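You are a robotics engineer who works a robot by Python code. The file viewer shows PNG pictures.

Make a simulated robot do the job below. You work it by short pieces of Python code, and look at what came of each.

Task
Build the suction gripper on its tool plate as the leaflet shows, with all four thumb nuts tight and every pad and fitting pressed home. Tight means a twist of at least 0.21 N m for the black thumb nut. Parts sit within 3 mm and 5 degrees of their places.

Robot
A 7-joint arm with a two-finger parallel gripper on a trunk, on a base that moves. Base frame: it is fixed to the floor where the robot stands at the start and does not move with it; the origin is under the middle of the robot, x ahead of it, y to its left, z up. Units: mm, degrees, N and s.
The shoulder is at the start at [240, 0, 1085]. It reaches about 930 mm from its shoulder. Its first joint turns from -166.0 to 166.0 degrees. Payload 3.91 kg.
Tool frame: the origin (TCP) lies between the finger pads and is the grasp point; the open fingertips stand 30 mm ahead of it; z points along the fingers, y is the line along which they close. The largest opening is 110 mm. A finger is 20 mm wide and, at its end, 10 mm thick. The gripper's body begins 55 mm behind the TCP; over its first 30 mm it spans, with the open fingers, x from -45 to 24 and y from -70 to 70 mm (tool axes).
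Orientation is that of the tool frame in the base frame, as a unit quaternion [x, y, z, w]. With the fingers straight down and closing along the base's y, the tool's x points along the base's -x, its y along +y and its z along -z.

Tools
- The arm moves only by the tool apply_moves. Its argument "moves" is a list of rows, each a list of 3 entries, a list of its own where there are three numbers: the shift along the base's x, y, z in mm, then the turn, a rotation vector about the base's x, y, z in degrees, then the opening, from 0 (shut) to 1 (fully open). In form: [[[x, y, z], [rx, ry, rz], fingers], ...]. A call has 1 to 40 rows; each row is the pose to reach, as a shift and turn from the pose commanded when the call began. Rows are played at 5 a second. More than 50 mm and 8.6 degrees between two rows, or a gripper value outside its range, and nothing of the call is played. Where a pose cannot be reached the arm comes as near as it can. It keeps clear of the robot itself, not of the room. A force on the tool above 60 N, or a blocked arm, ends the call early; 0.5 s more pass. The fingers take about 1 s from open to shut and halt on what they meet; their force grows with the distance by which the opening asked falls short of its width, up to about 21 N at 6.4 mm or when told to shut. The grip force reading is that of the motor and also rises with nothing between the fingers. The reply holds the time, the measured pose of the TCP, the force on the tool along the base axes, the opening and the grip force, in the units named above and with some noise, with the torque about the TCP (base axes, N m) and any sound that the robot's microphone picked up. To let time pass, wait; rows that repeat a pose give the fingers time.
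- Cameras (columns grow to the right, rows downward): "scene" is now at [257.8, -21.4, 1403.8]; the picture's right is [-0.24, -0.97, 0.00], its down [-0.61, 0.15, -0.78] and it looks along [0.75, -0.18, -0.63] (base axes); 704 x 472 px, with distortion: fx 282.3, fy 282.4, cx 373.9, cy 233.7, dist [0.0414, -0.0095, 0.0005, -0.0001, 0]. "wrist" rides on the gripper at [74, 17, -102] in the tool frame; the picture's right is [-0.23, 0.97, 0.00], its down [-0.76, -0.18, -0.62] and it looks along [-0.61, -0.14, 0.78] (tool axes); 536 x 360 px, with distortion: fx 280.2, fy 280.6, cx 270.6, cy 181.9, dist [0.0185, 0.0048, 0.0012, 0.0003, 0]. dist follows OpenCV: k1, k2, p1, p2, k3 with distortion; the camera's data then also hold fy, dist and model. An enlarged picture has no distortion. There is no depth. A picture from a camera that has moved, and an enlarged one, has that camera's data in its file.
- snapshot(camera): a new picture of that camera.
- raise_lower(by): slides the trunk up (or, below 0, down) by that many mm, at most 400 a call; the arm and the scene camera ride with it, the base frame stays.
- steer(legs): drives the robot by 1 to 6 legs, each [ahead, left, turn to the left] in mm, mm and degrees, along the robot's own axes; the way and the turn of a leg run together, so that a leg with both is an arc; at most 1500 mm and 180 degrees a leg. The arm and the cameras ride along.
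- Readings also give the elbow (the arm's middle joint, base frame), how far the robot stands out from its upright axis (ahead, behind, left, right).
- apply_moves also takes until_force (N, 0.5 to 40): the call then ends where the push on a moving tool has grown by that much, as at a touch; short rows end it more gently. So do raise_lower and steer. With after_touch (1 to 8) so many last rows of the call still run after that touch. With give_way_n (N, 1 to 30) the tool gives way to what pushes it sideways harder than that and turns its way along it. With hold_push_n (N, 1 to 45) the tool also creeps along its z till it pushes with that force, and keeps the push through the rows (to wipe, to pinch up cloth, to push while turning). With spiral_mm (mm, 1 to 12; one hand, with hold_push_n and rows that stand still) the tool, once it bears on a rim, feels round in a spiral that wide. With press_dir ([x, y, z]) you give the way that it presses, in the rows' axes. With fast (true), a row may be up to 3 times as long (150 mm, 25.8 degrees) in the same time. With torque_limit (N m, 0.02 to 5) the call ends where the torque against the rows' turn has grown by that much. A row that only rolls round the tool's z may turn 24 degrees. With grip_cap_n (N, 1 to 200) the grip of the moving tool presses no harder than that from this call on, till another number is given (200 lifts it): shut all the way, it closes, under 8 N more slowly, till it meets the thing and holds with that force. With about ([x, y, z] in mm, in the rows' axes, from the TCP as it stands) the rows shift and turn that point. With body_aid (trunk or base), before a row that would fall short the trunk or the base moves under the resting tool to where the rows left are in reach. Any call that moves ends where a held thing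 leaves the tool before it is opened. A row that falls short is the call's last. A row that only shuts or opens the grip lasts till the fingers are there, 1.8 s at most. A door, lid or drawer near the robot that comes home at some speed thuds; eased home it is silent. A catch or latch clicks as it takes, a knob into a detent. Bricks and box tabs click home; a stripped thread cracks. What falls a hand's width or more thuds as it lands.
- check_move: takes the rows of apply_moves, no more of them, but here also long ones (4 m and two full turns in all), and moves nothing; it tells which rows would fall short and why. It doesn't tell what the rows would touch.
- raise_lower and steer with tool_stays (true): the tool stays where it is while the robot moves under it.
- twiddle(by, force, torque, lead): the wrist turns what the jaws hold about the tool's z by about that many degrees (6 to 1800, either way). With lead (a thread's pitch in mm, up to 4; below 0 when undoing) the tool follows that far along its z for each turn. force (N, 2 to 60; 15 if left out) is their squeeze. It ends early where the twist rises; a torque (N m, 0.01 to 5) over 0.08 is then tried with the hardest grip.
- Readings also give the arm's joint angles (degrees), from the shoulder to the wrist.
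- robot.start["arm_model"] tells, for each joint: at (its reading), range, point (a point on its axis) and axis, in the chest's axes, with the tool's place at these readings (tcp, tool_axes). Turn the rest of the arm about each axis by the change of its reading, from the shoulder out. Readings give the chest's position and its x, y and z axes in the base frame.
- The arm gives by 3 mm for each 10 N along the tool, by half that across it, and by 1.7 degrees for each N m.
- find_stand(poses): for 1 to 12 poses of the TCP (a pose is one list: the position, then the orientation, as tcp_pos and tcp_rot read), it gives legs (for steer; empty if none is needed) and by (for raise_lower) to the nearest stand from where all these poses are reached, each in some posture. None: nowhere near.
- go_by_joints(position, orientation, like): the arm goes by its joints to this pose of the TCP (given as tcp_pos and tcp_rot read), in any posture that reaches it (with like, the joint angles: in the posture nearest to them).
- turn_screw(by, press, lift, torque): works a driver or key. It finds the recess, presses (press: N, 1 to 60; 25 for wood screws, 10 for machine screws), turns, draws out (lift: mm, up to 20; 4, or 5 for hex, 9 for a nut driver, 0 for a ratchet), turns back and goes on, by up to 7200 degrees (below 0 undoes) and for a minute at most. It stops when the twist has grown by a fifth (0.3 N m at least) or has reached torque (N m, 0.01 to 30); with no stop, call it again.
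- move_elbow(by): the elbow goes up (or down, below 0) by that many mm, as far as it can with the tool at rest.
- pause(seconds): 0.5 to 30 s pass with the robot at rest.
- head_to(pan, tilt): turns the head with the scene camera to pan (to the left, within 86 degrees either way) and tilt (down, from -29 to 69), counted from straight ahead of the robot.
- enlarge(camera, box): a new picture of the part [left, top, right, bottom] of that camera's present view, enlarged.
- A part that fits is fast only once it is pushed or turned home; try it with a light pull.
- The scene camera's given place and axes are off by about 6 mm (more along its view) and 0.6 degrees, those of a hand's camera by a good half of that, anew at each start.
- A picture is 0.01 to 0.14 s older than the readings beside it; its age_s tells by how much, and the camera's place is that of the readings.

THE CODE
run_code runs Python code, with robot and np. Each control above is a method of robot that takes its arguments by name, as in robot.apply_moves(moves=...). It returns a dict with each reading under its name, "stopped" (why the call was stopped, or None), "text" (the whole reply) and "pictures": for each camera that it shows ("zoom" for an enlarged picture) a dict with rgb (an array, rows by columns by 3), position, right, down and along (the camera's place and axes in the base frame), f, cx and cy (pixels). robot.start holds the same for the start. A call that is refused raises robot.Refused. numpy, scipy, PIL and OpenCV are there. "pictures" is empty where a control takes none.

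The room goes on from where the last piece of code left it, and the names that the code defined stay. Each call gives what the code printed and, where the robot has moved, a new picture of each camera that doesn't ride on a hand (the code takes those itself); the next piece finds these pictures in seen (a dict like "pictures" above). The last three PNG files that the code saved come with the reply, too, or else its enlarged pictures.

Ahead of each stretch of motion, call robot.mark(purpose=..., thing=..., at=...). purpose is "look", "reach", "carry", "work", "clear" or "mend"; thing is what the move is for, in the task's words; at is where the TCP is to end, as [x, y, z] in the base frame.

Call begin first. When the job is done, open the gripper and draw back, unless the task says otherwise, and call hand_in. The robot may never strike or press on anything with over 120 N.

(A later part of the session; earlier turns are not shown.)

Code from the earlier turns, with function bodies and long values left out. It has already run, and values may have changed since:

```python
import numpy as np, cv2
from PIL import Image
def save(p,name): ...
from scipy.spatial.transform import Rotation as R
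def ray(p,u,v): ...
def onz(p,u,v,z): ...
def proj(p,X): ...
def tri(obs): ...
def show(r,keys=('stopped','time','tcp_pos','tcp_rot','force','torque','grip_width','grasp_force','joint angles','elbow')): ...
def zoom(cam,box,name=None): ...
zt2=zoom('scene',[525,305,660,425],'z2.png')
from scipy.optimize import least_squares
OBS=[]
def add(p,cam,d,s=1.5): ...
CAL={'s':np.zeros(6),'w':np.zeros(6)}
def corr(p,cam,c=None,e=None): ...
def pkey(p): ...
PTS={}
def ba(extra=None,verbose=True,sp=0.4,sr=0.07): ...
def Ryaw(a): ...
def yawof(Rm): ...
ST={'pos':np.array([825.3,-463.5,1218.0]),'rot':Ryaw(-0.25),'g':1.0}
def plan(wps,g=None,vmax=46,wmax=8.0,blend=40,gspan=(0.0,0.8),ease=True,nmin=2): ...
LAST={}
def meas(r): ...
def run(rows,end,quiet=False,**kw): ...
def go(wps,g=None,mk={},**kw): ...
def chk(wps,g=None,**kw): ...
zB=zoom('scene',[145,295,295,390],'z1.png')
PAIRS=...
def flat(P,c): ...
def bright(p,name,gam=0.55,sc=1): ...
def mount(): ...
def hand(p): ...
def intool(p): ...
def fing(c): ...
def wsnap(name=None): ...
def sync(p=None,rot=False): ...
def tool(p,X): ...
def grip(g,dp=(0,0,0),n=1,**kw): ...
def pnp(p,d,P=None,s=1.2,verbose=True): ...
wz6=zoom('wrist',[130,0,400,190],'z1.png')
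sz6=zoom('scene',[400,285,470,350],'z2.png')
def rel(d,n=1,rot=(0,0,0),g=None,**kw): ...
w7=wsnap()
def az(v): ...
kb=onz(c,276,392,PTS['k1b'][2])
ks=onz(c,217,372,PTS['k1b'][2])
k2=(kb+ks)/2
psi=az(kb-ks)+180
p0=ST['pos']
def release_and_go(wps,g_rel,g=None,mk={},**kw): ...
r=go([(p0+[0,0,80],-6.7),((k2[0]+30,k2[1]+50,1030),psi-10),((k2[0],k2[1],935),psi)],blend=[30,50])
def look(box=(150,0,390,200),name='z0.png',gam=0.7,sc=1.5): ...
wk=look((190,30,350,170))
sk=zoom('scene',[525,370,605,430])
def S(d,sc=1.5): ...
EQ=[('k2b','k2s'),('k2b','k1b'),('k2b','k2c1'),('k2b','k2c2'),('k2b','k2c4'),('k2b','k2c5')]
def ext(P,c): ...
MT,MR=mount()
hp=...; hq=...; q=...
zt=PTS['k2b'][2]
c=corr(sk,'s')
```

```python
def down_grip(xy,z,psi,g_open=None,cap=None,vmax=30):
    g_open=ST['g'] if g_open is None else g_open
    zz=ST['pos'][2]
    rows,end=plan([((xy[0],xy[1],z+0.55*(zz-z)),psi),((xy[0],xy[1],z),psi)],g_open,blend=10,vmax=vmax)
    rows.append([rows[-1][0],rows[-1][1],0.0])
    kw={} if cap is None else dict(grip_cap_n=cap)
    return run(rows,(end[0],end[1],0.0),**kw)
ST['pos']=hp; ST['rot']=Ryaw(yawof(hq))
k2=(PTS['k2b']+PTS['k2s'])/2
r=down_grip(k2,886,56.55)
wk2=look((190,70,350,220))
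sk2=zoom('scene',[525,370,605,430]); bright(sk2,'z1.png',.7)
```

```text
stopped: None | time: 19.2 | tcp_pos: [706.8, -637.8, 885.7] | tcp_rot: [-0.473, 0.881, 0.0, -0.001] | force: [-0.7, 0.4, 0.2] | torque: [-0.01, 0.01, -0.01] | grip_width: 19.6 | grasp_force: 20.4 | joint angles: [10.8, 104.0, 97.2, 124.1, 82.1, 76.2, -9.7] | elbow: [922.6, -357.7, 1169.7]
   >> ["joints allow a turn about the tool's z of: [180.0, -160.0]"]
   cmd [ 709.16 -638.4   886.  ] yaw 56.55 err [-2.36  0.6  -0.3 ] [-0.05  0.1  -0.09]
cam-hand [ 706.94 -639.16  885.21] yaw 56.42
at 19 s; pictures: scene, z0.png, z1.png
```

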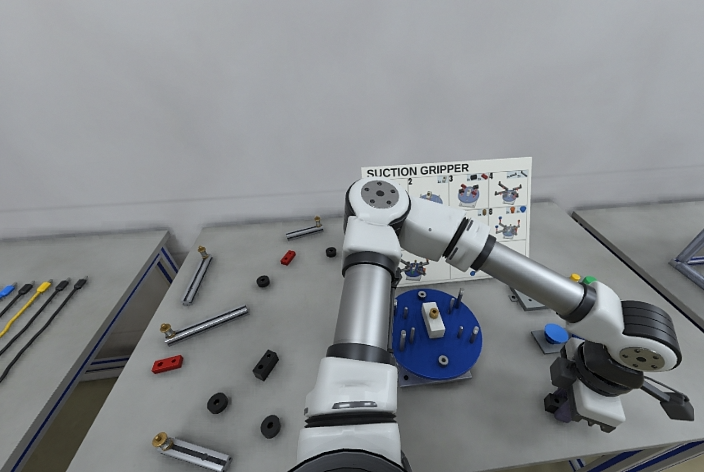

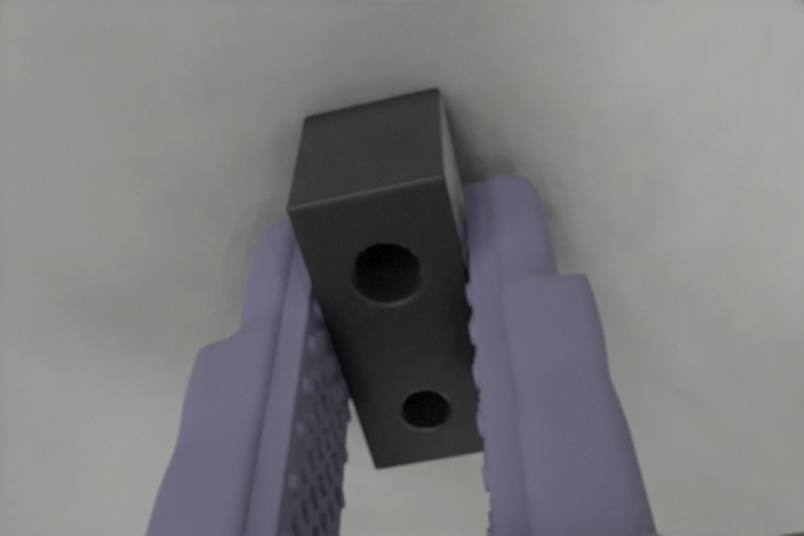

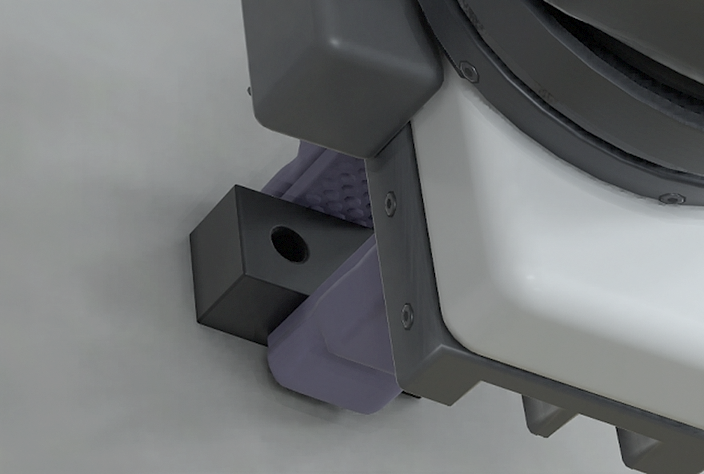

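```python
def frame(o,a):
    return np.array(o,float),R.from_euler('z',a,degrees=True)
# spacer model from the fit: x from small to big hole, origin between the holes on the top face, z up
o=(PTS['k2b']+PTS['k2s'])/2; Q=R.from_euler('z',az(PTS['k2b']-PTS['k2s']),degrees=True)
for k in ['k2b','k2s','k2c1','k2c2','k2c3','k2c4','k2c5']: print(k,Q.inv().apply(PTS[k]-o))
def fit_held(p,model,uvs,z0,flip=False,sz=0.8,verbose=True):
    """model pts in part frame (x small->big, z up). part x along tool +x unless flip."""
    t=intool(p); X=np.array(model,float); uv=np.array(uvs,float)
    B=R.from_euler('x',180,degrees=True) if not flip else R.from_euler('y',180,degrees=True)
    def T(e,X): return (R.from_rotvec(e[3:],degrees=True)*B).apply(X)+e[:3]
    def res(e): return np.concatenate([((proj(t,T(e,X))-uv)/1.2).ravel(),[e[1]/1,(e[2]-z0)/sz,e[3]/.3,e[4]/.5,e[5]/1]])
    e=least_squares(res,[0,0,z0,0,0,0]).x
    if verbose: print('held',e,'res',(res(e)[:-5]*1.2).round(1))
    return lambda X: T(e,np.array(X,float)),e
def U(l,sc=1.5): return [((u+.5)/sc-.5,(v+.5)/sc-.5) for u,v in l]
T,e=fit_held(wk2,[(11.5,0,0),(-11.5,0,0),(22.9,9.7,0),(22.9,-9.7,0),(-21.1,9.7,0),(22.9,9.7,-27),(22.9,-9.7,-27)],U([(387,273),(426,409),(287,209),(444,176),(376,469),(305,117),(439,88)]),8.7)
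print(T([(11.5,0,-27),(-11.5,0,-27)]))
for a in ['FR','NL','FL','NR']: print(a,PTS['st'+a],PTS['p'+a],az(PTS['st'+a]-PTS['p'+a]),np.linalg.norm((PTS['st'+a]-PTS['p'+a])[:2]))
```

```text
k2b [11.4  -0.   -0.01]
k2s [-11.4   -0.     0.01]
k2c1 [-21.06  -9.79  -0.05]
k2c2 [-21.05   9.55  -0.02]
k2c3 [ 23.03  -9.73 -26.98]
k2c4 [22.83 -9.78 -0.02]
k2c5 [23.05  9.61  0.01]
held [-0.54  0.12  8.47  0.02  0.07  0.11] res [ 0.  -0.4 -0.  -0.1 -0.   0.1 -0.2  0.1 -0.1 -0.   0.3  0.4  0.  -0.2]
[[ 10.99   0.13  35.45]
 [-12.01   0.08  35.48]]
FR [ 895.07 -523.11  986.17] [ 885.93 -502.6   975.11] -65.98058815439539 22.45656416730495
NL [ 835.86 -386.33  986.18] [ 844.42 -407.18  975.11] 112.32424526361831 22.539427937105344
FL [ 909.41 -394.7   972.99] [ 896.13 -413.03  961.14] 54.06602398292656 22.640686656568466
NR [ 820.6  -514.42  972.99] [ 834.28 -496.31  961.14] -127.05216578987732 22.69667517754862
at 19 s; pictures: none, as the robot has not moved
```

```python
AZ=dict(FR=-66.6,NL=113.4,FL=53.4,NR=-126.6)
def target(a,T,psi,P=None):
    P=P or PTS
    mid=(P['st'+a]+P['p'+a])/2; h=T([(0,0,-20)])[0]
    return (mid-Ryaw(psi).apply(h))[:2]
def resync(p,r=None):
    r=r or LAST['r']; hp,hq=hand(p); ST['pos']=(hp+np.array(r['tcp_pos']))/2
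psi=113.4+e[5]
xy=target('FR',T,psi); print(xy)
p0=ST['pos'].copy()
robot.mark(purpose='carry',thing='black spacer',at=[xy[0],xy[1],967])
r=go([(p0+[0,0,70],56.55),((xy[0]-40,xy[1]-40,1075),psi-8),((xy[0],xy[1],1078),psi),((xy[0],xy[1],1029),psi)],blend=[35,40,18])
wa=look((100,0,440,230))
sa=zoom('scene',[390,270,490,350]); bright(sa,'z1.png',.7)
```

```text
[ 890.81 -513.29]
stopped: None | time: 21.8 | tcp_pos: [888.7, -513.7, 1027.7] | tcp_rot: [0.836, -0.549, 0.0, -0.001] | force: [0.6, -0.7, -0.2] | torque: [0.01, -0.02, 0.01] | grip_width: 19.6 | grasp_force: 21.2 | joint angles: [-23.1, 106.7, 76.1, 119.6, 68.8, 93.4, -32.7] | elbow: [913.8, -155.3, 1197.0]
   >> ["joints allow a turn about the tool's z of: [210.0, -140.0]"]
   cmd [ 890.81 -513.29 1029.  ] yaw 113.51 err [-2.11 -0.41 -1.3 ] [ 0.1  -0.06 -0.1 ]
cam-hand [ 890.64 -516.32 1027.48] yaw 113.33
at 22 s; pictures: scene, z0.png, z1.png
```

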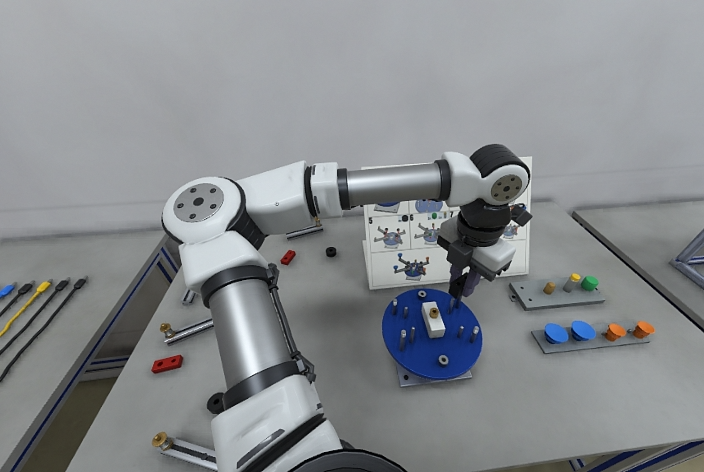

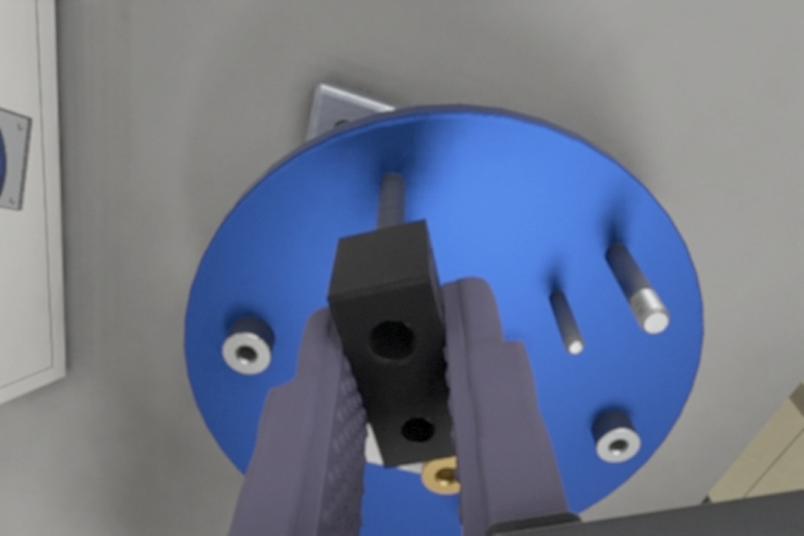

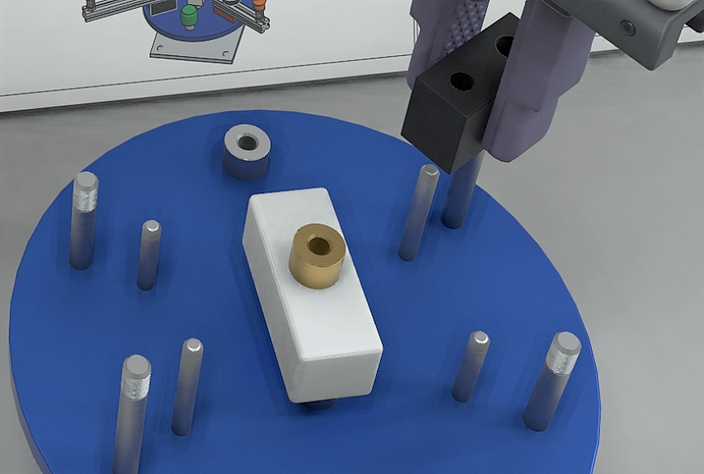

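```python
da=S(dict(Sf=(246,354),pNR=(575,347),stNR=(655,323),Sn=(618,446),Wp=(447,477)))
add(wa,'w',da,1.0)
add(sa,'s',dict(Sf=(247,143),Wp=(319,245),stFL=(86,179),pFL=(151,225),pNL=(193,344),stNL=(137,364),pNR=(480,337),stNR=(567,341),pFR=(430,170)),1.5)
hp,hq,q=pnp(wa,da)
_=ba(ext,verbose=False,sp=0.9,sr=0.08); print(CAL)
hp,hq,q=pnp(wa,da)
T,e=fit_held(wk2,[(11.4,0,0),(-11.4,0,0),(22.95,9.7,0),(22.95,-9.7,0),(-21.05,9.7,0),(22.95,9.7,-27),(22.95,-9.7,-27)],U([(387,273),(426,409),(287,209),(444,176),(376,469),(305,117),(439,88)]),8.7)
H=hp+hq.apply(T([(11.4,0,-27),(-11.4,0,-27)])); print(H, PTS['stFR']-H[0], PTS['pFR']-H[1])
Xs=hp+hq.apply(T([(-11.4,0,0),(-21.05,9.7,0),(-21.05,-9.7,0),(-21.05,9.7,-27),(-21.05,-9.7,-27)]))
c=corr(sa,'s'); print(proj(c,Xs)); print(proj(c,[PTS[k] for k in ['Sf','Wp','pFR']]))
print(proj(q,hp+hq.apply(T([(11.4,0,0),(22.95,9.7,0),(22.95,-9.7,-27)])))*1.5+.25)
```

```text
pnp e [-1.29  0.88  0.26  0.01  0.05 -0.01] hand [ 889.27 -515.42 1027.76] yaw 113.32 res [ 0.9 -0.5  0.5  1.9  0.2  1.6  0.3 -0.4 -1.  -1.7]
{'s': array([ -0.51,   2.22, -11.49,  -0.33,  -0.05,  -0.07]), 'w': array([ 0.53, -2.64, -1.06, -0.4 , -0.31, -0.12])}
pnp e [-0.83  0.46  0.13  0.01  0.03  0.01] hand [ 889.74 -515.85 1027.62] yaw 113.34 res [ 0.6 -0.2 -0.1  0.5 -0.1  0.4  0.2 -0.3  0.2 -0.1]
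held [-0.61  0.08  8.52  0.01  0.02  0.12] res [ 0.2  0.1 -0.1 -0.3 -0.  -0.  -0.2 -0.  -0.1 -0.   0.2  0.4 -0.  -0.2]
[[ 894.   -525.75  992.1 ]
 [ 885.02 -504.8   992.1 ]] [ 1.61  2.29 -6.39] [  1.34   2.08 -17.6 ]
[[465.6   78.23]
 [419.55  73.25]
 [469.9  113.43]
 [404.42 130.24]
 [452.74 170.39]]
[[247.17 141.62]
 [319.35 243.71]
 [430.92 168.45]]
[[392.47 340.57]
 [326.75 298.52]
 [426.26 219.13]]
at 22 s; pictures: none, as the robot has not moved
```

```python
wa1=look((180,120,320,215),'z0.png',.55)
wa2=look((310,90,420,205),'z1.png',.8)
sa1=zoom('scene',[430,268,490,316]); bright(sa1,'z2.png',.55)
```

```text
cam-hand [ 890.64 -516.32 1027.48] yaw 113.33
cam-hand [ 890.64 -516.32 1027.48] yaw 113.33
at 22 s; pictures: z0.png, z1.png, z2.png
```

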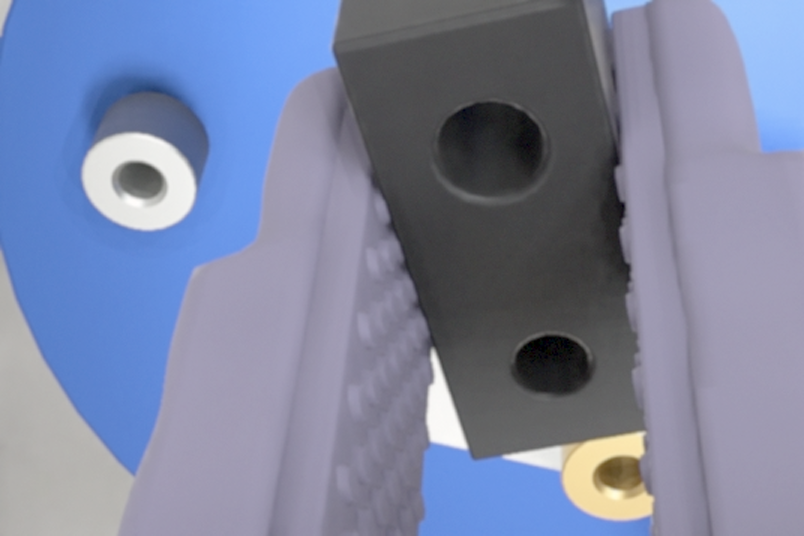

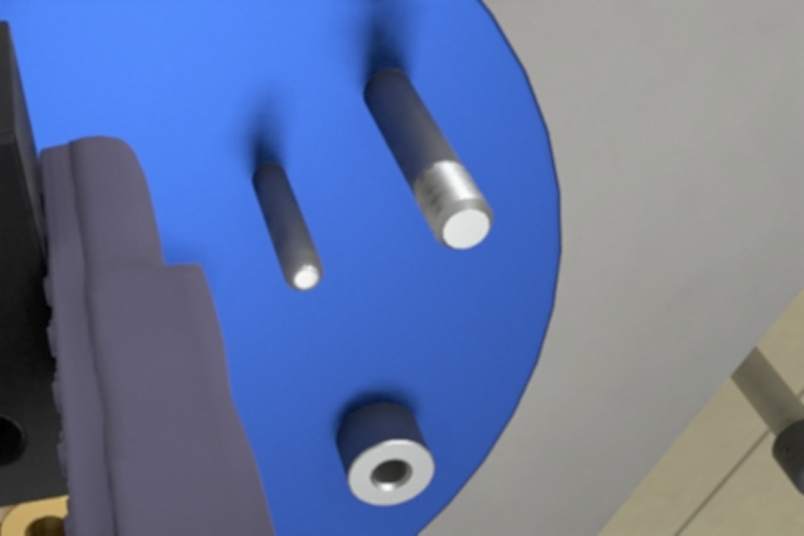

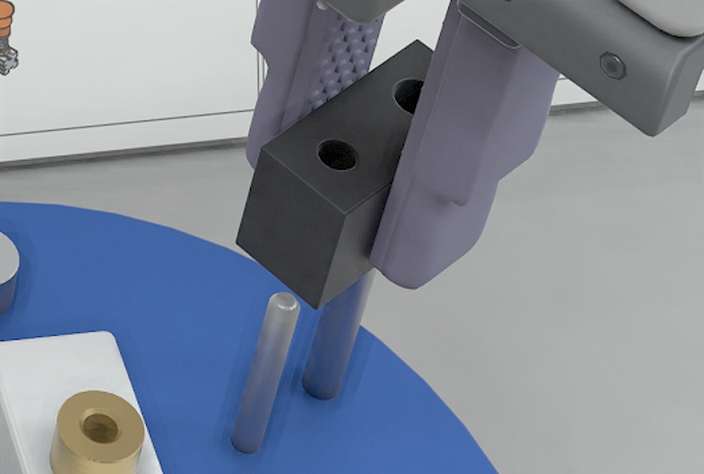

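```python
OBS[:]=[o for o in OBS if o[0] is not wa]
add(wa1,'w',S(dict(Sf=(139,181),Wp=(622,476),h1b=(491,151),h1s=(552,364),h1c2=(473,459),h1c5=(334,47))),1.0)
add(wa2,'w',S(dict(pNR=(306,277),stNR=(466,228),Sn=(391,472))),1.0)
add(sa1,'s',dict(h1s=(338,155),h1c2=(261,148),h1c5=(418,40),pFR=(286,301),Wp=(100,426)),1.5)
EQ+=[('h1s','h1c2'),('h1s','h1c5')]
_=ba(ext,verbose=False,sp=0.9,sr=0.08); print(CAL)
def pnpm(lst,P=None,s=1.0,verbose=True):
    P=P or PTS
    def res(e):
        out=[((proj(corr(p,'w',None,e),[P[n] for n in d])-np.array(list(d.values()),float))/s).ravel() for p,d in lst]
        return np.concatenate(out+[e/np.array([1,1,1,.08,.08,.08])])
    e=least_squares(res,np.zeros(6),loss='soft_l1',f_scale=2).x
    p=lst[0][0]; q=corr(p,'w',None,e); t=intool(p)
    Q=R.from_matrix(np.array([q['right'],q['down'],q['along']]).T)*R.from_matrix(np.array([t['right'],t['down'],t['along']]).T).inv()
    hp=q['position']-Q.apply(t['position'])
    if verbose: print('pnp e',e,'hand',hp,'yaw %.2f'%yawof(Q),'res',(res(e)[:-6]*s).round(1))
    return hp,Q,e
hp,hq,ee=pnpm([(wa1,S(dict(Sf=(139,181),Wp=(622,476)))),(wa2,S(dict(pNR=(306,277),stNR=(466,228),Sn=(391,472))))])
for k in ['h1s','h1c2','h1c5']: print(k,PTS[k],hq.inv().apply(PTS[k]-hp))
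T,e=fit_held(wa1,[(11.4,0,0),(-11.4,0,0),(22.95,9.7,0),(-21.05,9.7,0)],U([(491,151),(552,364),(334,47),(473,459)]),8.7)
H=hp+hq.apply(T([(11.4,0,-27),(-11.4,0,-27)])); print(H, PTS['stFR']-H[0], PTS['pFR']-H[1], PTS['pFR']-PTS['h1s'])
for k in ['Sn','Sc1','Sc2','Sf','Wp']: print(k,PTS[k])
for a in ['FR','NL','FL','NR']: print(a,PTS['st'+a],PTS['p'+a],az(PTS['st'+a]-PTS['p'+a]),np.linalg.norm((PTS['st'+a]-PTS['p'+a])[:2]))
```

```text
{'s': array([ -0.31,   2.12, -11.69,  -0.32,  -0.07,  -0.05]), 'w': array([ 0.48, -2.63, -1.06, -0.4 , -0.29, -0.1 ])}
pnp e [-0.86  0.73 -0.18  0.    0.03  0.01] hand [ 889.72 -515.58 1027.3 ] yaw 113.33 res [ 0.2 -0.2  0.1 -0.1 -0.1  0.2 -0.3  0.2  0.3 -0.1]
h1s [ 884.88 -504.03 1018.24] [-12.52  -0.1    9.07]
h1c2 [ 889.98 -491.23 1018.21] [-22.26  -9.86   9.13]
h1c5 [ 907.37 -532.09 1018.23] [22.15 -9.65  9.09]
held [-0.69  0.06  8.56 -0.04 -0.12  0.24] res [ 0.5 -0.7 -0.1 -0.1 -0.2  0.7 -0.2  0. ]
[[ 893.92 -525.37  991.71]
 [ 884.97 -504.39  991.77]] [ 1.69  1.86 -5.95] [  1.35   1.58 -17.22] [  1.44   1.22 -43.69]
Sn [ 796.35 -447.04  940.2 ]
Sc1 [ 847.52 -452.99  940.29]
Sc2 [ 883.64 -457.3   940.29]
Sf [ 935.42 -463.19  940.22]
Wp [ 865.87 -455.05  978.45]
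FR [ 895.61 -523.5   985.76] [ 886.32 -502.81  974.55] -65.81815963340799 22.679702768867717
NL [ 836.33 -386.48  985.77] [ 844.97 -407.35  974.55] 112.46986976884075 22.58829628999578
FL [ 910.41 -394.89  972.23] [ 897.05 -413.24  960.24] 53.92559747324118 22.69566100833625
NR [ 821.09 -515.07  972.21] [ 834.87 -496.86  960.22] -127.12538430032242 22.831547770966992
at 22 s; pictures: none, as the robot has not moved
```

```python
def descend(dxy,zs,dyaw=0,force=8,g=None,**kw):
    z0=ST['pos'][2]; g=ST['g'] if g is None else g
    rows=[[[float(dxy[0]),float(dxy[1]),float(z-z0)],[0,0,float(dyaw)],g] for z in zs]
    r=run(rows,(ST['pos']+np.array(rows[-1][0]),R.from_euler('z',dyaw,degrees=True)*ST['rot'],g),until_force=force,**kw)
    if r['stopped']: ST['pos']=np.array([ST['pos'][0],ST['pos'][1],r['tcp_pos'][2]])
    return r
ST['pos']=hp; ST['rot']=Ryaw(yawof(hq))
r=descend((1.5,1.55),[1026,1024,1022,1020,1018,1014,1011,1008.5,1005,995,985,976,971,968,966,964,962],dyaw=0.25)
wb=look((100,0,440,230))
sb=zoom('scene',[390,270,490,350]); bright(sb,'z1.png',.7)
```

```text
stopped: stopped in row 7: the force on the tool changed by as much as was asked; the commanded pose now lies on the row's line, as far along as the tool got | time: 23.7 | tcp_pos: [889.8, -510.4, 1024.3] | tcp_rot: [0.835, -0.55, 0.001, -0.002] | force: [-0.8, 0.0, 0.7] | torque: [0.01, -0.01, -0.01] | grip_width: 19.6 | grasp_force: 21.3 | joint angles: [-23.7, 106.5, 76.4, 120.0, 69.2, 93.2, -32.4] | elbow: [916.6, -150.7, 1191.8]
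   >> ["joints allow a turn about the tool's z of: [210.0, -140.0]", "stopped in row 7: the force on the tool changed by as much as was asked; the commanded pose now lies on the row's line, as far along as the tool got"]
   cmd [ 891.22 -514.03  962.  ] yaw 113.58 err [-1.42  3.63 62.3 ] [ 0.13 -0.22 -0.33]
cam-hand [ 890.04 -511.69 1022.81] yaw 113.38
at 24 s; pictures: scene, z0.png, z1.png
```

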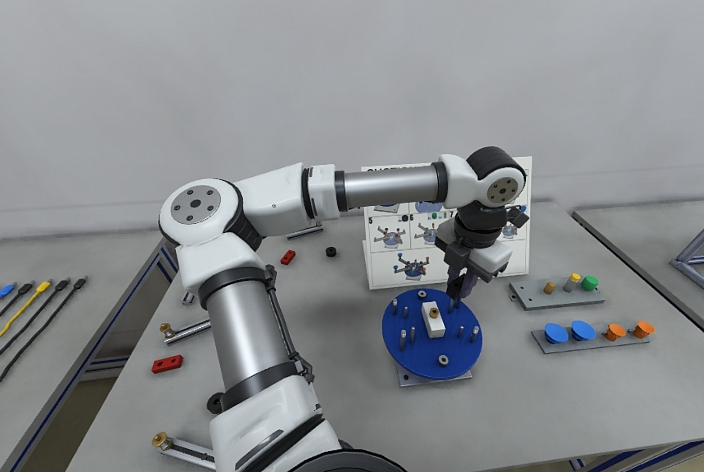

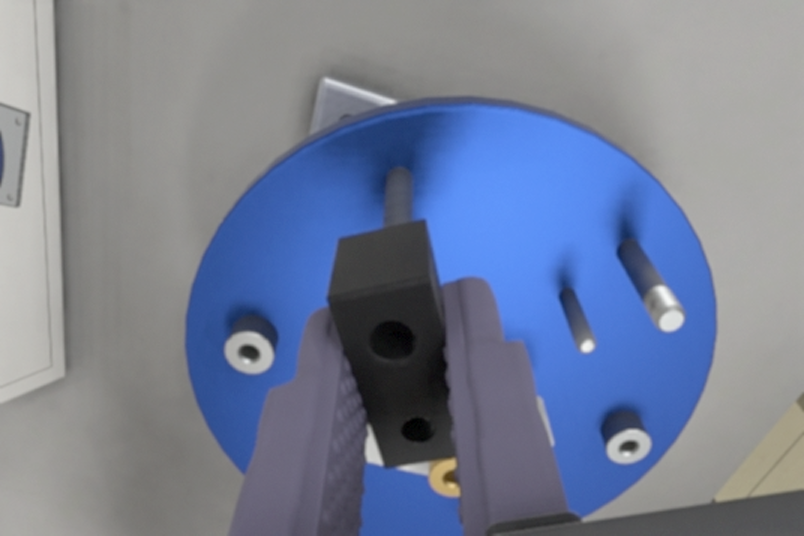

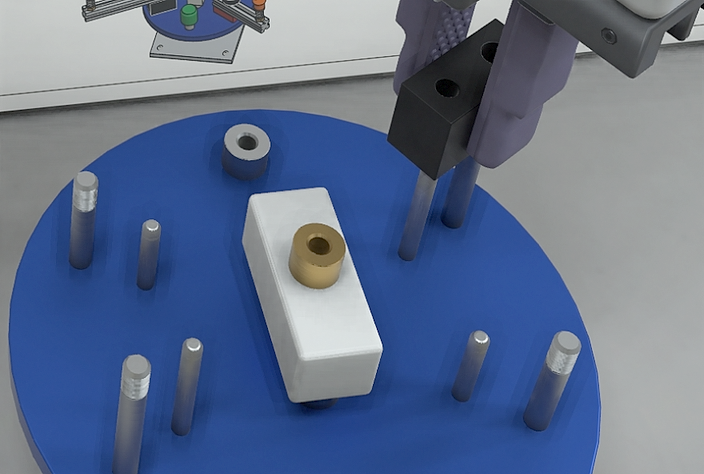

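```python
db=S(dict(Sf=(249,353),pNR=(587,346),stNR=(671,320),Sn=(628,447)))
hp,hq,ee=pnpm([(wb,db)])
H=hp+hq.apply(T([(11.4,0,-27),(-11.4,0,-27)])); print(H, PTS['stFR']-H[0], PTS['pFR']-H[1])
print(r['text'])
import time
time.sleep(1.0)
p=wsnap(); print(hand(p)[0], p['age_s'])
wb2=look((100,0,440,230))
print(np.abs(wb2['rgb'].astype(float)-wb['rgb']).mean())
```

```text
pnp e [ 0.91 -0.24  0.1  -0.01 -0.01 -0.02] hand [ 891.   -511.95 1022.89] yaw 113.36 res [-0.6 -0.6 -0.1  0.1  0.   0.5  0.3 -0.4]
[[ 895.21 -521.72  987.3 ]
 [ 886.26 -500.75  987.36]] [ 0.4  -1.78 -1.54] [  0.06  -2.06 -12.81]
time: 23.7
tcp_pos: [889.8, -510.4, 1024.3]
tcp_rot: [0.835, -0.55, 0.001, -0.002]
force: [-0.8, 0.0, 0.7]
torque: [0.01, -0.01, -0.01]
grip_width: 19.6
grasp_force: 21.3
joint angles: [-23.7, 106.5, 76.4, 120.0, 69.2, 93.2, -32.4]
elbow: [916.6, -150.7, 1191.8]
joints allow a turn about the tool's z of: [210.0, -140.0]
trunk travel left (down, up): [-602.0, 81.0]
robot x, y, heading: [345.7, -255.7, -0.2]
stands out: [637.0, 340.0, 340.0, 351.0]
chest position: [487.1, -257.0, 1086.9]
chest axes: [[1.0, -0.0037, 0.0002], [0.0037, 1.0, -0.0001], [-0.0002, 0.0001, 1.0]]
head pan, tilt: [-13.7, 39.1]
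stopped in row 7: the force on the tool changed by as much as was asked; the commanded pose now lies on the row's line, as far along as the tool got
[ 890.04 -511.69 1022.81] 0.097
cam-hand [ 890.04 -511.69 1022.81] yaw 113.38
1.548169516562844
at 24 s; pictures: z0.png
```

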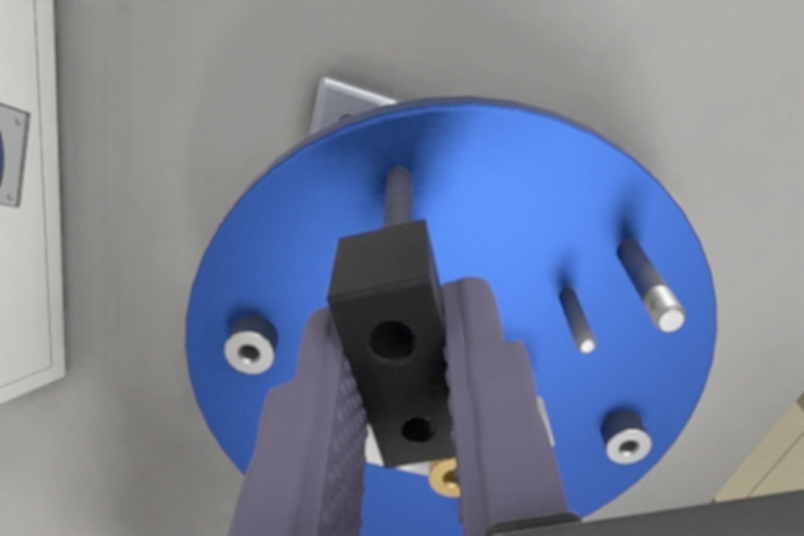

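```python
robot.mark(purpose='mend',thing='black spacer',at=[891.3,-513.9,1022.9])
ST['pos']=hp
r=rel([0.3,-1.9,0],n=2)
wc=look((100,0,440,230))
```

```text
stopped: None | time: 24.4 | tcp_pos: [890.2, -512.7, 1023.0] | tcp_rot: [0.835, -0.55, 0.001, -0.002] | force: [0.3, 0.4, -0.4] | torque: [-0.04, 0.02, -0.04] | grip_width: 19.6 | grasp_force: 20.5 | joint angles: [-23.3, 106.5, 76.6, 119.7, 69.2, 93.1, -32.4] | elbow: [914.6, -156.1, 1197.5]
   >> ["joints allow a turn about the tool's z of: [210.0, -140.0]"]
   cmd [ 891.3  -513.85 1022.89] yaw 113.58 err [-1.1   1.15  0.11] [ 0.13 -0.22 -0.33]
cam-hand [ 890.54 -514.75 1022.36] yaw 113.34
at 24 s; pictures: scene, z0.png
```

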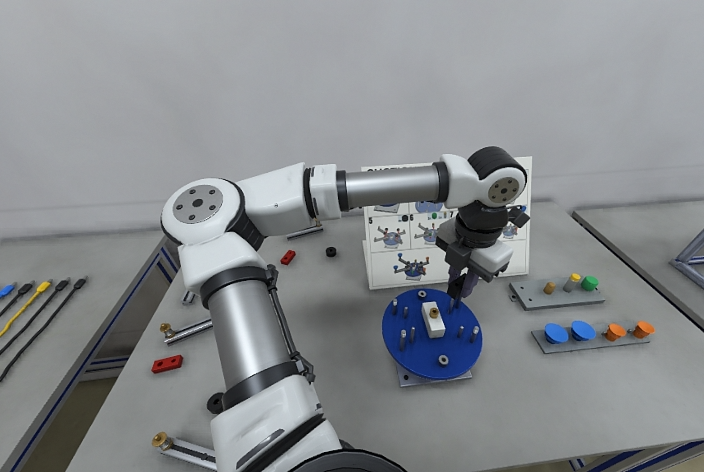

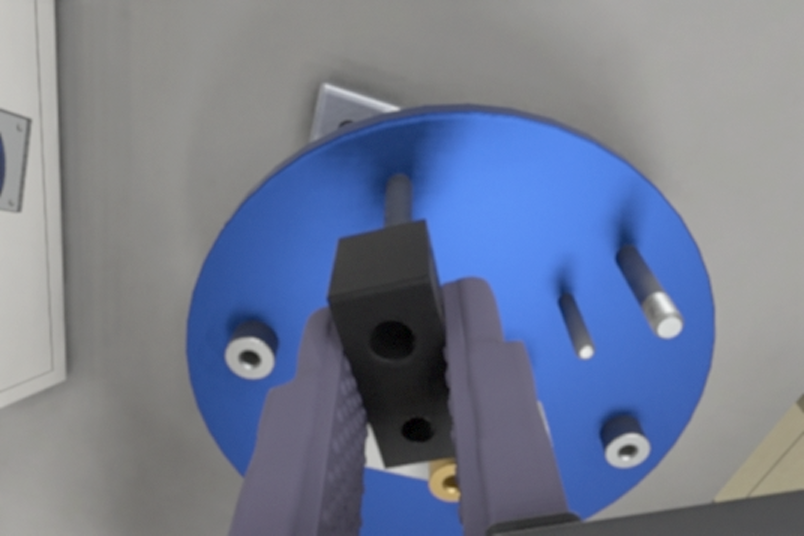

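```python
from scipy.ndimage import map_coordinates, gaussian_filter
from scipy.optimize import minimize
def autozoom(cam,X,half_mm=14,camid=None):
    camid=camid or cam[0]
    full=robot.snapshot(camera=cam)['pictures'][cam]; c=corr(full,camid)
    uv=proj(c,X)[0]; dist=np.dot(np.array(X)-c['position'],c['along'])
    if dist<=0: return None
    H,W=full['rgb'].shape[:2]
    if not(2<uv[0]<W-2 and 2<uv[1]<H-2): return None
    h=max(half_mm*full['f']/dist,30); w_=h*1.5
    l=int(np.clip(uv[0]-w_,0,W-2*w_)); t=int(np.clip(uv[1]-h,0,H-2*h))
    return zoom(cam,[l,t,int(l+2*w_),int(t+2*h)])
def fitcircle(p,c,X,rad,pol=1,rng=3.0,dl=0.35,chan=None,arc=None):
    img=p['rgb'].astype(float)
    g=img.min(2) if chan is None else chan(img)
    g=gaussian_filter(np.log(g+15),1.0)
    th=np.linspace(0,2*np.pi,64,endpoint=False); cs=np.stack([np.cos(th),np.sin(th),0*th],1)
    M=np.array([c['right'],c['down'],c['along']]); f=c['f']
    def pr(P):
        k=(P-c['position'])@M.T; return k[...,0]/k[...,2]*f+c['cx'],k[...,1]/k[...,2]*f+c['cy']
    def sc(d,dl=dl):
        d=np.atleast_2d(d); Cc=np.array(X)+np.c_[d,np.zeros(len(d))]
        ui,vi=pr(Cc[:,None]+cs*(rad-dl)); uo,vo=pr(Cc[:,None]+cs*(rad+dl))
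        df=map_coordinates(g,[vi,ui],order=1,mode='nearest')-map_coordinates(g,[vo,uo],order=1,mode='nearest')
        df=np.abs(df) if pol==0 else df*pol
        return np.tanh(df/0.4).mean(1)
    a=np.arange(-rng,rng+.01,.2); G=np.array([(x,y) for x in a for y in a]); s=sc(G); d=G[s.argmax()]
    a=np.arange(-.3,.31,.03); G=d+np.array([(x,y) for x in a for y in a]); s=sc(G); d=G[s.argmax()]
    Xc=np.array(X)+[d[0],d[1],0]; u,v=pr(Xc); ring=np.stack(pr(Xc+cs*rad),1)
    return (float(u),float(v)),float(s.max()),d,ring
RAD=dict(Sn=8,Sf=8,Wp=8,stFR=2.95,stNR=2.95,stFL=2.95,stNL=2.95,pFR=1.6,pNR=1.6,pFL=1.6,pNL=1.6)
def tile(p,uv,ring,rad_px,label,gam=0.7):
    a=(255*(p['rgb']/255.)**gam).astype(np.uint8); h=max(rad_px*1.8,20); k=100/h
    Mx=np.array([[k,0,100-k*uv[0]],[0,k,100-k*uv[1]]]); t=cv2.warpAffine(a,Mx,(200,200),flags=cv2.INTER_CUBIC)
    for x,y in ring[::2]: cv2.circle(t,(int(round(k*(x-uv[0])+100)),int(round(k*(y-uv[1])+100))),1,(255,0,0),-1)
    cv2.putText(t,label,(3,14),0,0.45,(0,255,0),1); return t
def sheet(tiles,name):
    while len(tiles)%4: tiles.append(np.zeros((200,200,3),np.uint8))
    Image.fromarray(np.vstack([np.hstack(tiles[i:i+4]) for i in range(0,len(tiles),4)])).save(name)
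def auto(names,cam='wrist',name='z2.png',minscore=0.3,rng=3.0):
    out=[];tiles=[]
    for n in names:
        p=autozoom(cam,PTS[n])
        if p is None: continue
        ch=(lambda im:im[...,0]) if n=='Wp' else None
        if n=='Wp': ch=lambda im:np.clip(im[...,0]-im[...,2],0,255)*0.5+im[...,0]*0.5
        uv,s,d,ring=fitcircle(p,corr(p,cam[0]),PTS[n],RAD[n],chan=ch,rng=rng)
        tiles.append(tile(p,uv,ring,np.abs(ring-uv).max(),f'{n} {s:.2f} {d[0]:.1f},{d[1]:.1f}'))
        if s>minscore: out.append((p,{n:uv}))
    sheet(tiles,name); return out
L=auto(['Sf','Sn','stNR','pNR'])
hp,hq,ee=pnpm(L,s=2)
H=hp+hq.apply(T([(11.4,0,-27),(-11.4,0,-27)])); print(H, PTS['stFR']-H[0], PTS['pFR']-H[1])
```

```text
pnp e [ 0.86  0.51  0.32 -0.   -0.   -0.03] hand [ 891.45 -514.24 1022.68] yaw 113.30 res [-0.7 -0.8  0.4  0.  -0.7  2.   0.6 -1.1]
[[ 895.66 -524.03  987.1 ]
 [ 886.72 -503.05  987.14]] [-0.05  0.53 -1.33] [ -0.41   0.24 -12.59]
at 24 s; pictures: z2.png
```

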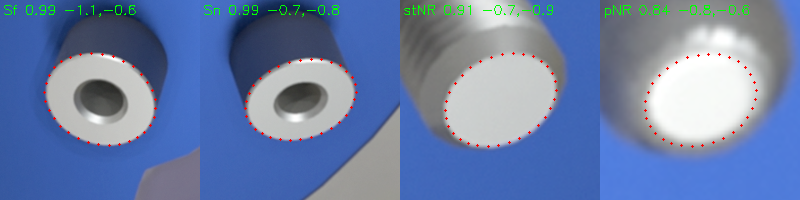

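```python
for p,d in L: add(p,'w',d,1.5)
ST['pos']=hp
robot.mark(purpose='carry',thing='black spacer',at=[891.3,-514,966])
r=descend((-0.1,0.25),[1021,1019,1017,1013,1010.5,1008,1004,995,985,976,971,968,966,964,962],dyaw=0.1)
wb=look((100,0,440,230))
sb=zoom('scene',[390,270,490,350]); bright(sb,'z1.png',.7)
```

```text
stopped: stopped in row 8: the force on the tool changed by as much as was asked; the commanded pose now lies on the row's line, as far along as the tool got | time: 26.4 | tcp_pos: [891.4, -513.9, 1009.9] | tcp_rot: [0.838, -0.546, 0.0, -0.001] | force: [-0.9, 0.1, 0.2] | torque: [-0.01, 0.01, -0.01] | grip_width: 19.6 | grasp_force: 20.9 | joint angles: [-23.3, 105.9, 78.0, 120.5, 70.5, 92.0, -33.1] | elbow: [915.8, -156.1, 1192.4]
   >> ["joints allow a turn about the tool's z of: [210.0, -140.0]", "stopped in row 8: the force on the tool changed by as much as was asked; the commanded pose now lies on the row's line, as far along as the tool got"]
   cmd [ 891.35 -513.99  962.  ] yaw 113.68 err [ 0.05  0.09 47.9 ] [ 0.1  -0.06  0.15]
cam-hand [ 891.28 -513.86 1010.76] yaw 113.82
at 26 s; pictures: scene, z0.png, z1.png
```

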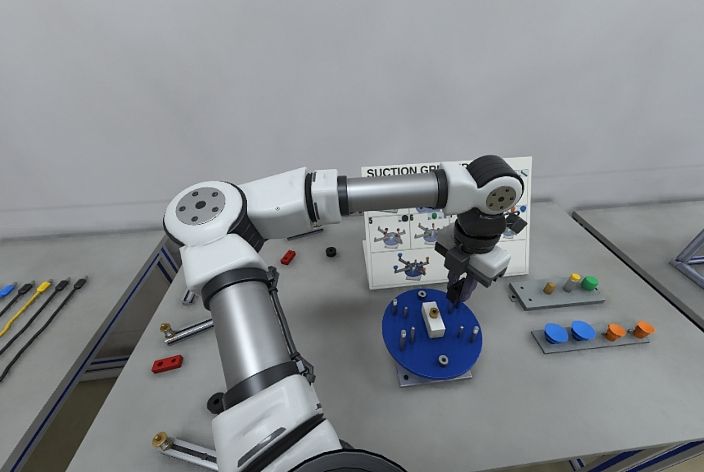

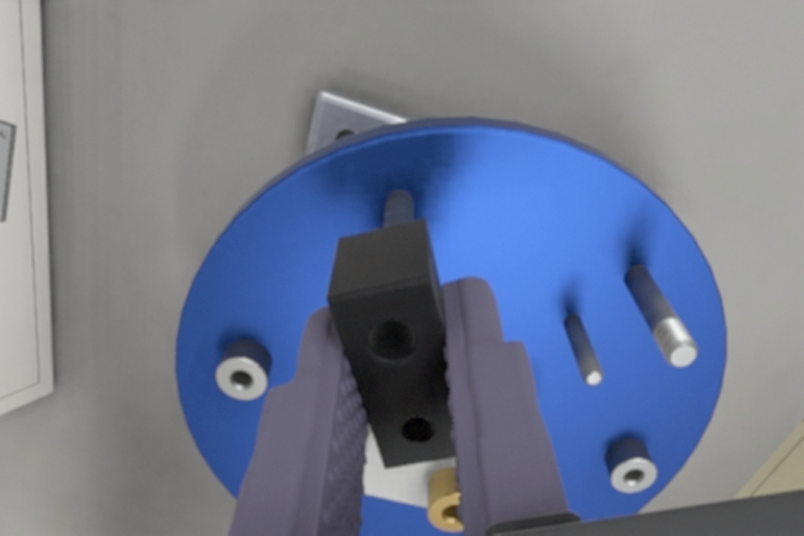

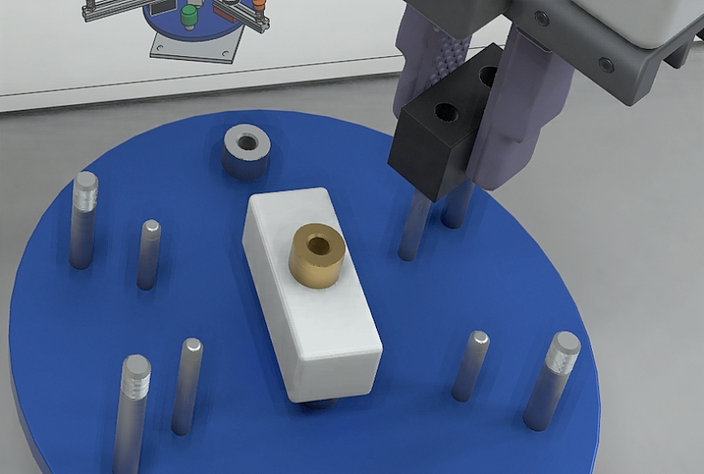

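```python
L=auto(['Sf','Sn','stNR','pNR'])
hp,hq,ee=pnpm(L,s=2)
H=hp+hq.apply(T([(11.4,0,-27),(-11.4,0,-27)])); print(H, PTS['stFR']-H[0], PTS['pFR']-H[1])
print('in tool',hq.inv().apply(PTS['stFR']-H[0]),hq.inv().apply(PTS['pFR']-H[1]))
Ls=auto(['Sf','Sn','Wp','stNR','pNR','stNL','pNL','stFL','pFL'],cam='scene',name='z0.png')
sa2=zoom('scene',[430,274,490,322]); bright(sa2,'z1.png',.55)
```

```text
pnp e [ 0.29 -0.66 -0.08 -0.03 -0.01 -0.01] hand [ 891.59 -514.57 1010.64] yaw 113.81 res [-0.8 -0.4  0.4 -0.7 -0.7  1.6  1.1 -1.1]
[[ 895.88 -524.34  975.06]
 [ 886.76 -503.44  975.1 ]] [-0.27  0.83 10.7 ] [-0.44  0.63 -0.55]
in tool [ -0.87  -0.12 -10.7 ] [-0.75  0.16  0.55]
at 26 s; pictures: z2.png, z0.png, z1.png
```

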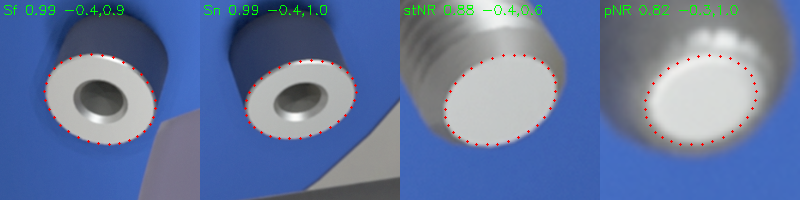

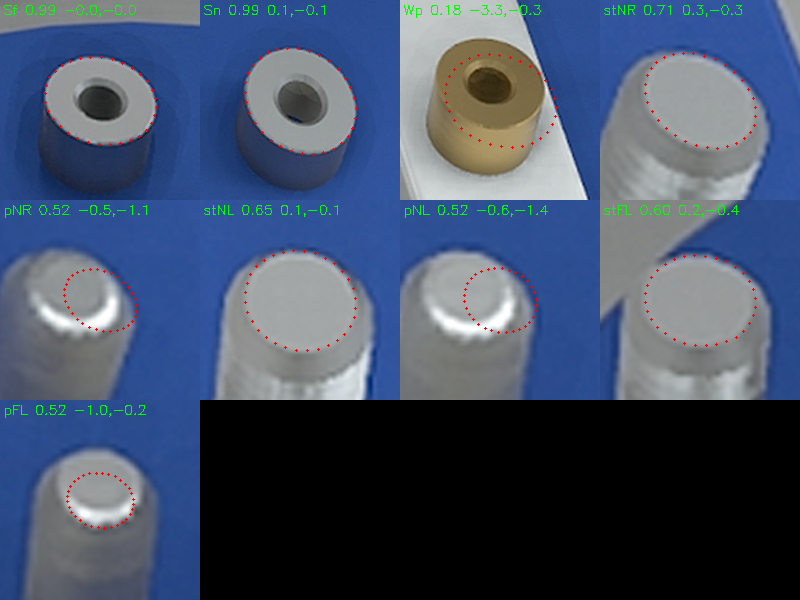

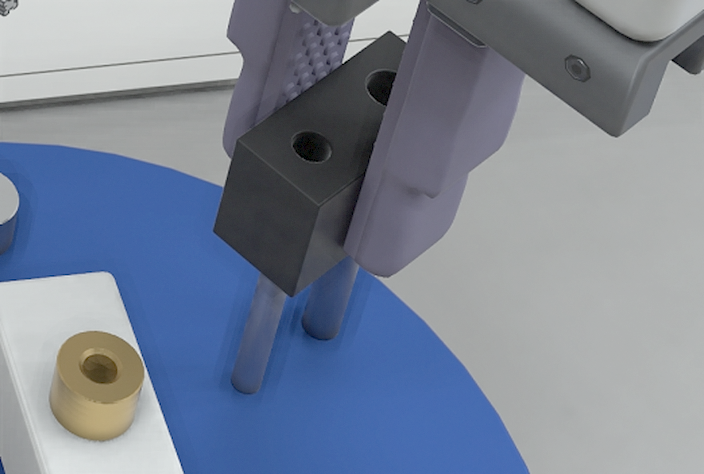

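```python
for p,d in L: add(p,'w',d,1.5)
for p,d in Ls:
    if list(d)[0] in('Sf','Sn','stNR','stNL','stFL'): add(p,'s',d,1.5)
ST['pos']=hp
r=descend((-0.35,0.7),[1010.6,1009,1007,1004,995,985,976,971,968,966,964,962],dyaw=-0.1,force=10)
wb=look((100,0,440,230))
sb=zoom('scene',[390,270,490,350]); bright(sb,'z1.png',.7)
```

```text
stopped: None | time: 29.8 | tcp_pos: [890.0, -513.0, 965.9] | tcp_rot: [0.838, -0.546, 0.001, -0.001] | force: [0.9, 0.1, 7.3] | torque: [0.01, 0.05, -0.02] | grip_width: 19.6 | grasp_force: 21.3 | joint angles: [-23.2, 103.1, 83.5, 122.9, 75.7, 88.3, -34.3] | elbow: [918.8, -152.5, 1172.2]
   >> ["joints allow a turn about the tool's z of: [210.0, -140.0]"]
   cmd [ 891.24 -513.87  962.  ] yaw 113.58 err [-1.24  0.87  3.9 ] [ 0.03 -0.16  0.25]
cam-hand [ 889.84 -515.05  964.76] yaw 113.86
at 30 s; pictures: scene, z0.png, z1.png
```

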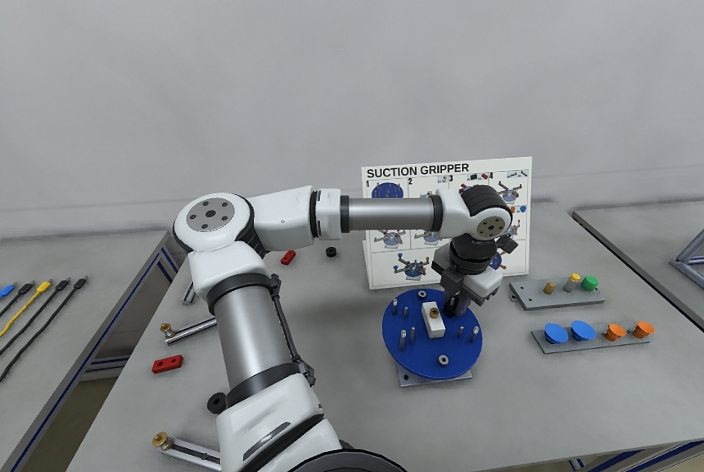

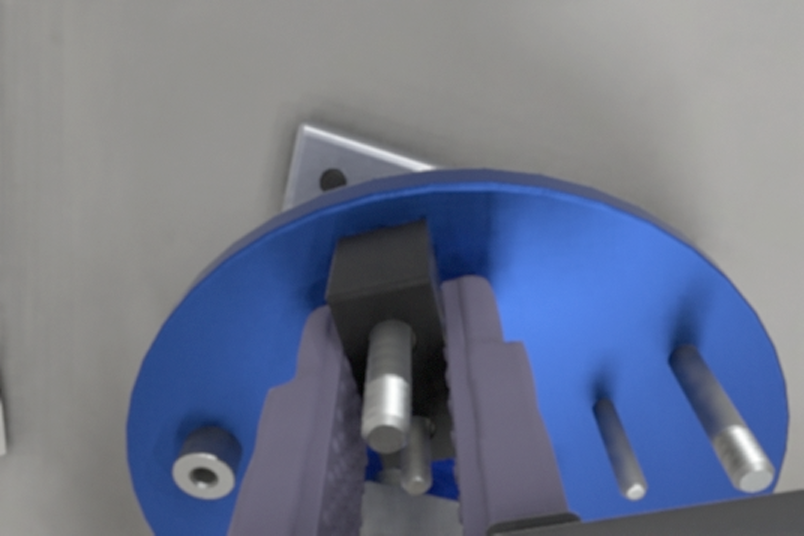

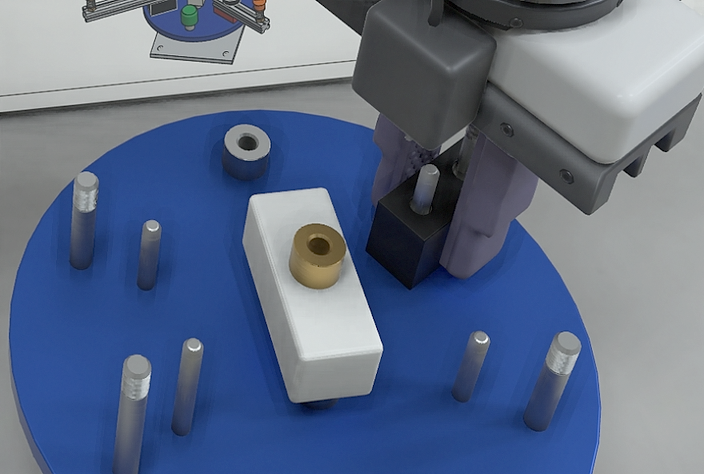

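```python
L=auto(['Sf','stNR','pNR','stFR','pFR'])
hp,hq,ee=pnpm(L,s=2)
H=hp+hq.apply(T([(11.4,0,-27),(-11.4,0,-27)])); print(H, hq.inv().apply(PTS['stFR']-H[0]),hq.inv().apply(PTS['pFR']-H[1]))
print(PTS['k1b'],PTS['k1s'],az(PTS['k1b']-PTS['k1s']))
c=corr(zB,'s'); print([onz(c,*uv,876.7).round(1).tolist() for uv in [(538,349),(576,298),(499,369),(541,390),(611,287),(573,270)]])
```

```text
pnp e [1.41 0.91 0.61 0.   0.03 0.03] hand [ 891.16 -514.14  965.38] yaw 113.89 res [ 2.8 -0.7  0.2 -1.   1.6  0.7 -9.1  1.2]
[[ 895.44 -523.99  929.82]
 [ 886.3  -503.1   929.81]] [ -0.24  -0.42 -55.94] [ -0.15  -0.2  -44.74]
[ 894.62 -130.19  876.65] [ 912.91 -143.97  876.65] 143.0132773790342
[[895.3, -130.1, 876.7], [913.5, -143.8, 876.7], [890.7, -115.8, 876.7], [878.4, -132.2, 876.7], [914.9, -157.6, 876.7], [926.3, -142.2, 876.7]]
at 30 s; pictures: z2.png
```

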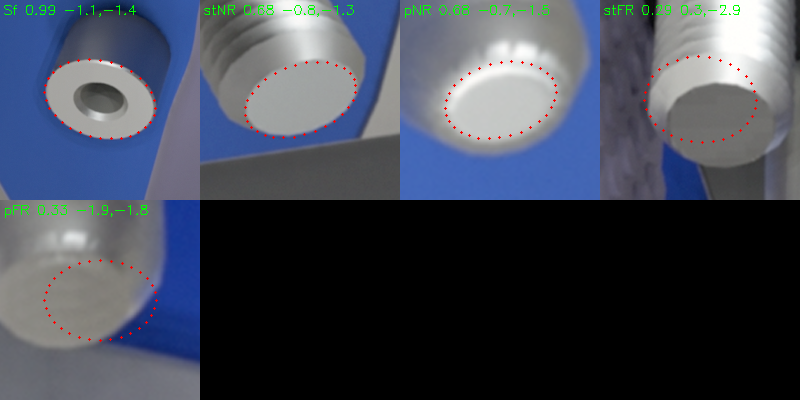

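```python
for p,d in L:
    if list(d)[0] in('Sf','stNR','pNR'): add(p,'w',d,1.5)
add(wb,'w',S(dict(stFR=(385,438),pFR=(415,484))),1.0)
MT,MR=mount(); print(MT)
_=ba(ext,verbose=False,sp=0.9,sr=0.08); print(CAL)
k1=np.array([904.4,-137.0]); psi=143.0
p0=ST['pos'].copy()
wps=[(p0+[0,0,95],113.6),((k1[0],k1[1]-40,1040),psi-3),((k1[0],k1[1],985),psi),((k1[0],k1[1],935),psi)]
ST['g']=38/110
r=chk(wps,blend=[30,50,20])
```

```text
[  73.96   17.18 -101.19]
{'s': array([ -0.11,   1.93, -11.12,  -0.33,  -0.06,  -0.06]), 'w': array([ 0.6 , -1.88, -0.91, -0.36, -0.29, -0.11])}
14 rows: every row is in reach
at 30 s; pictures: scene
```

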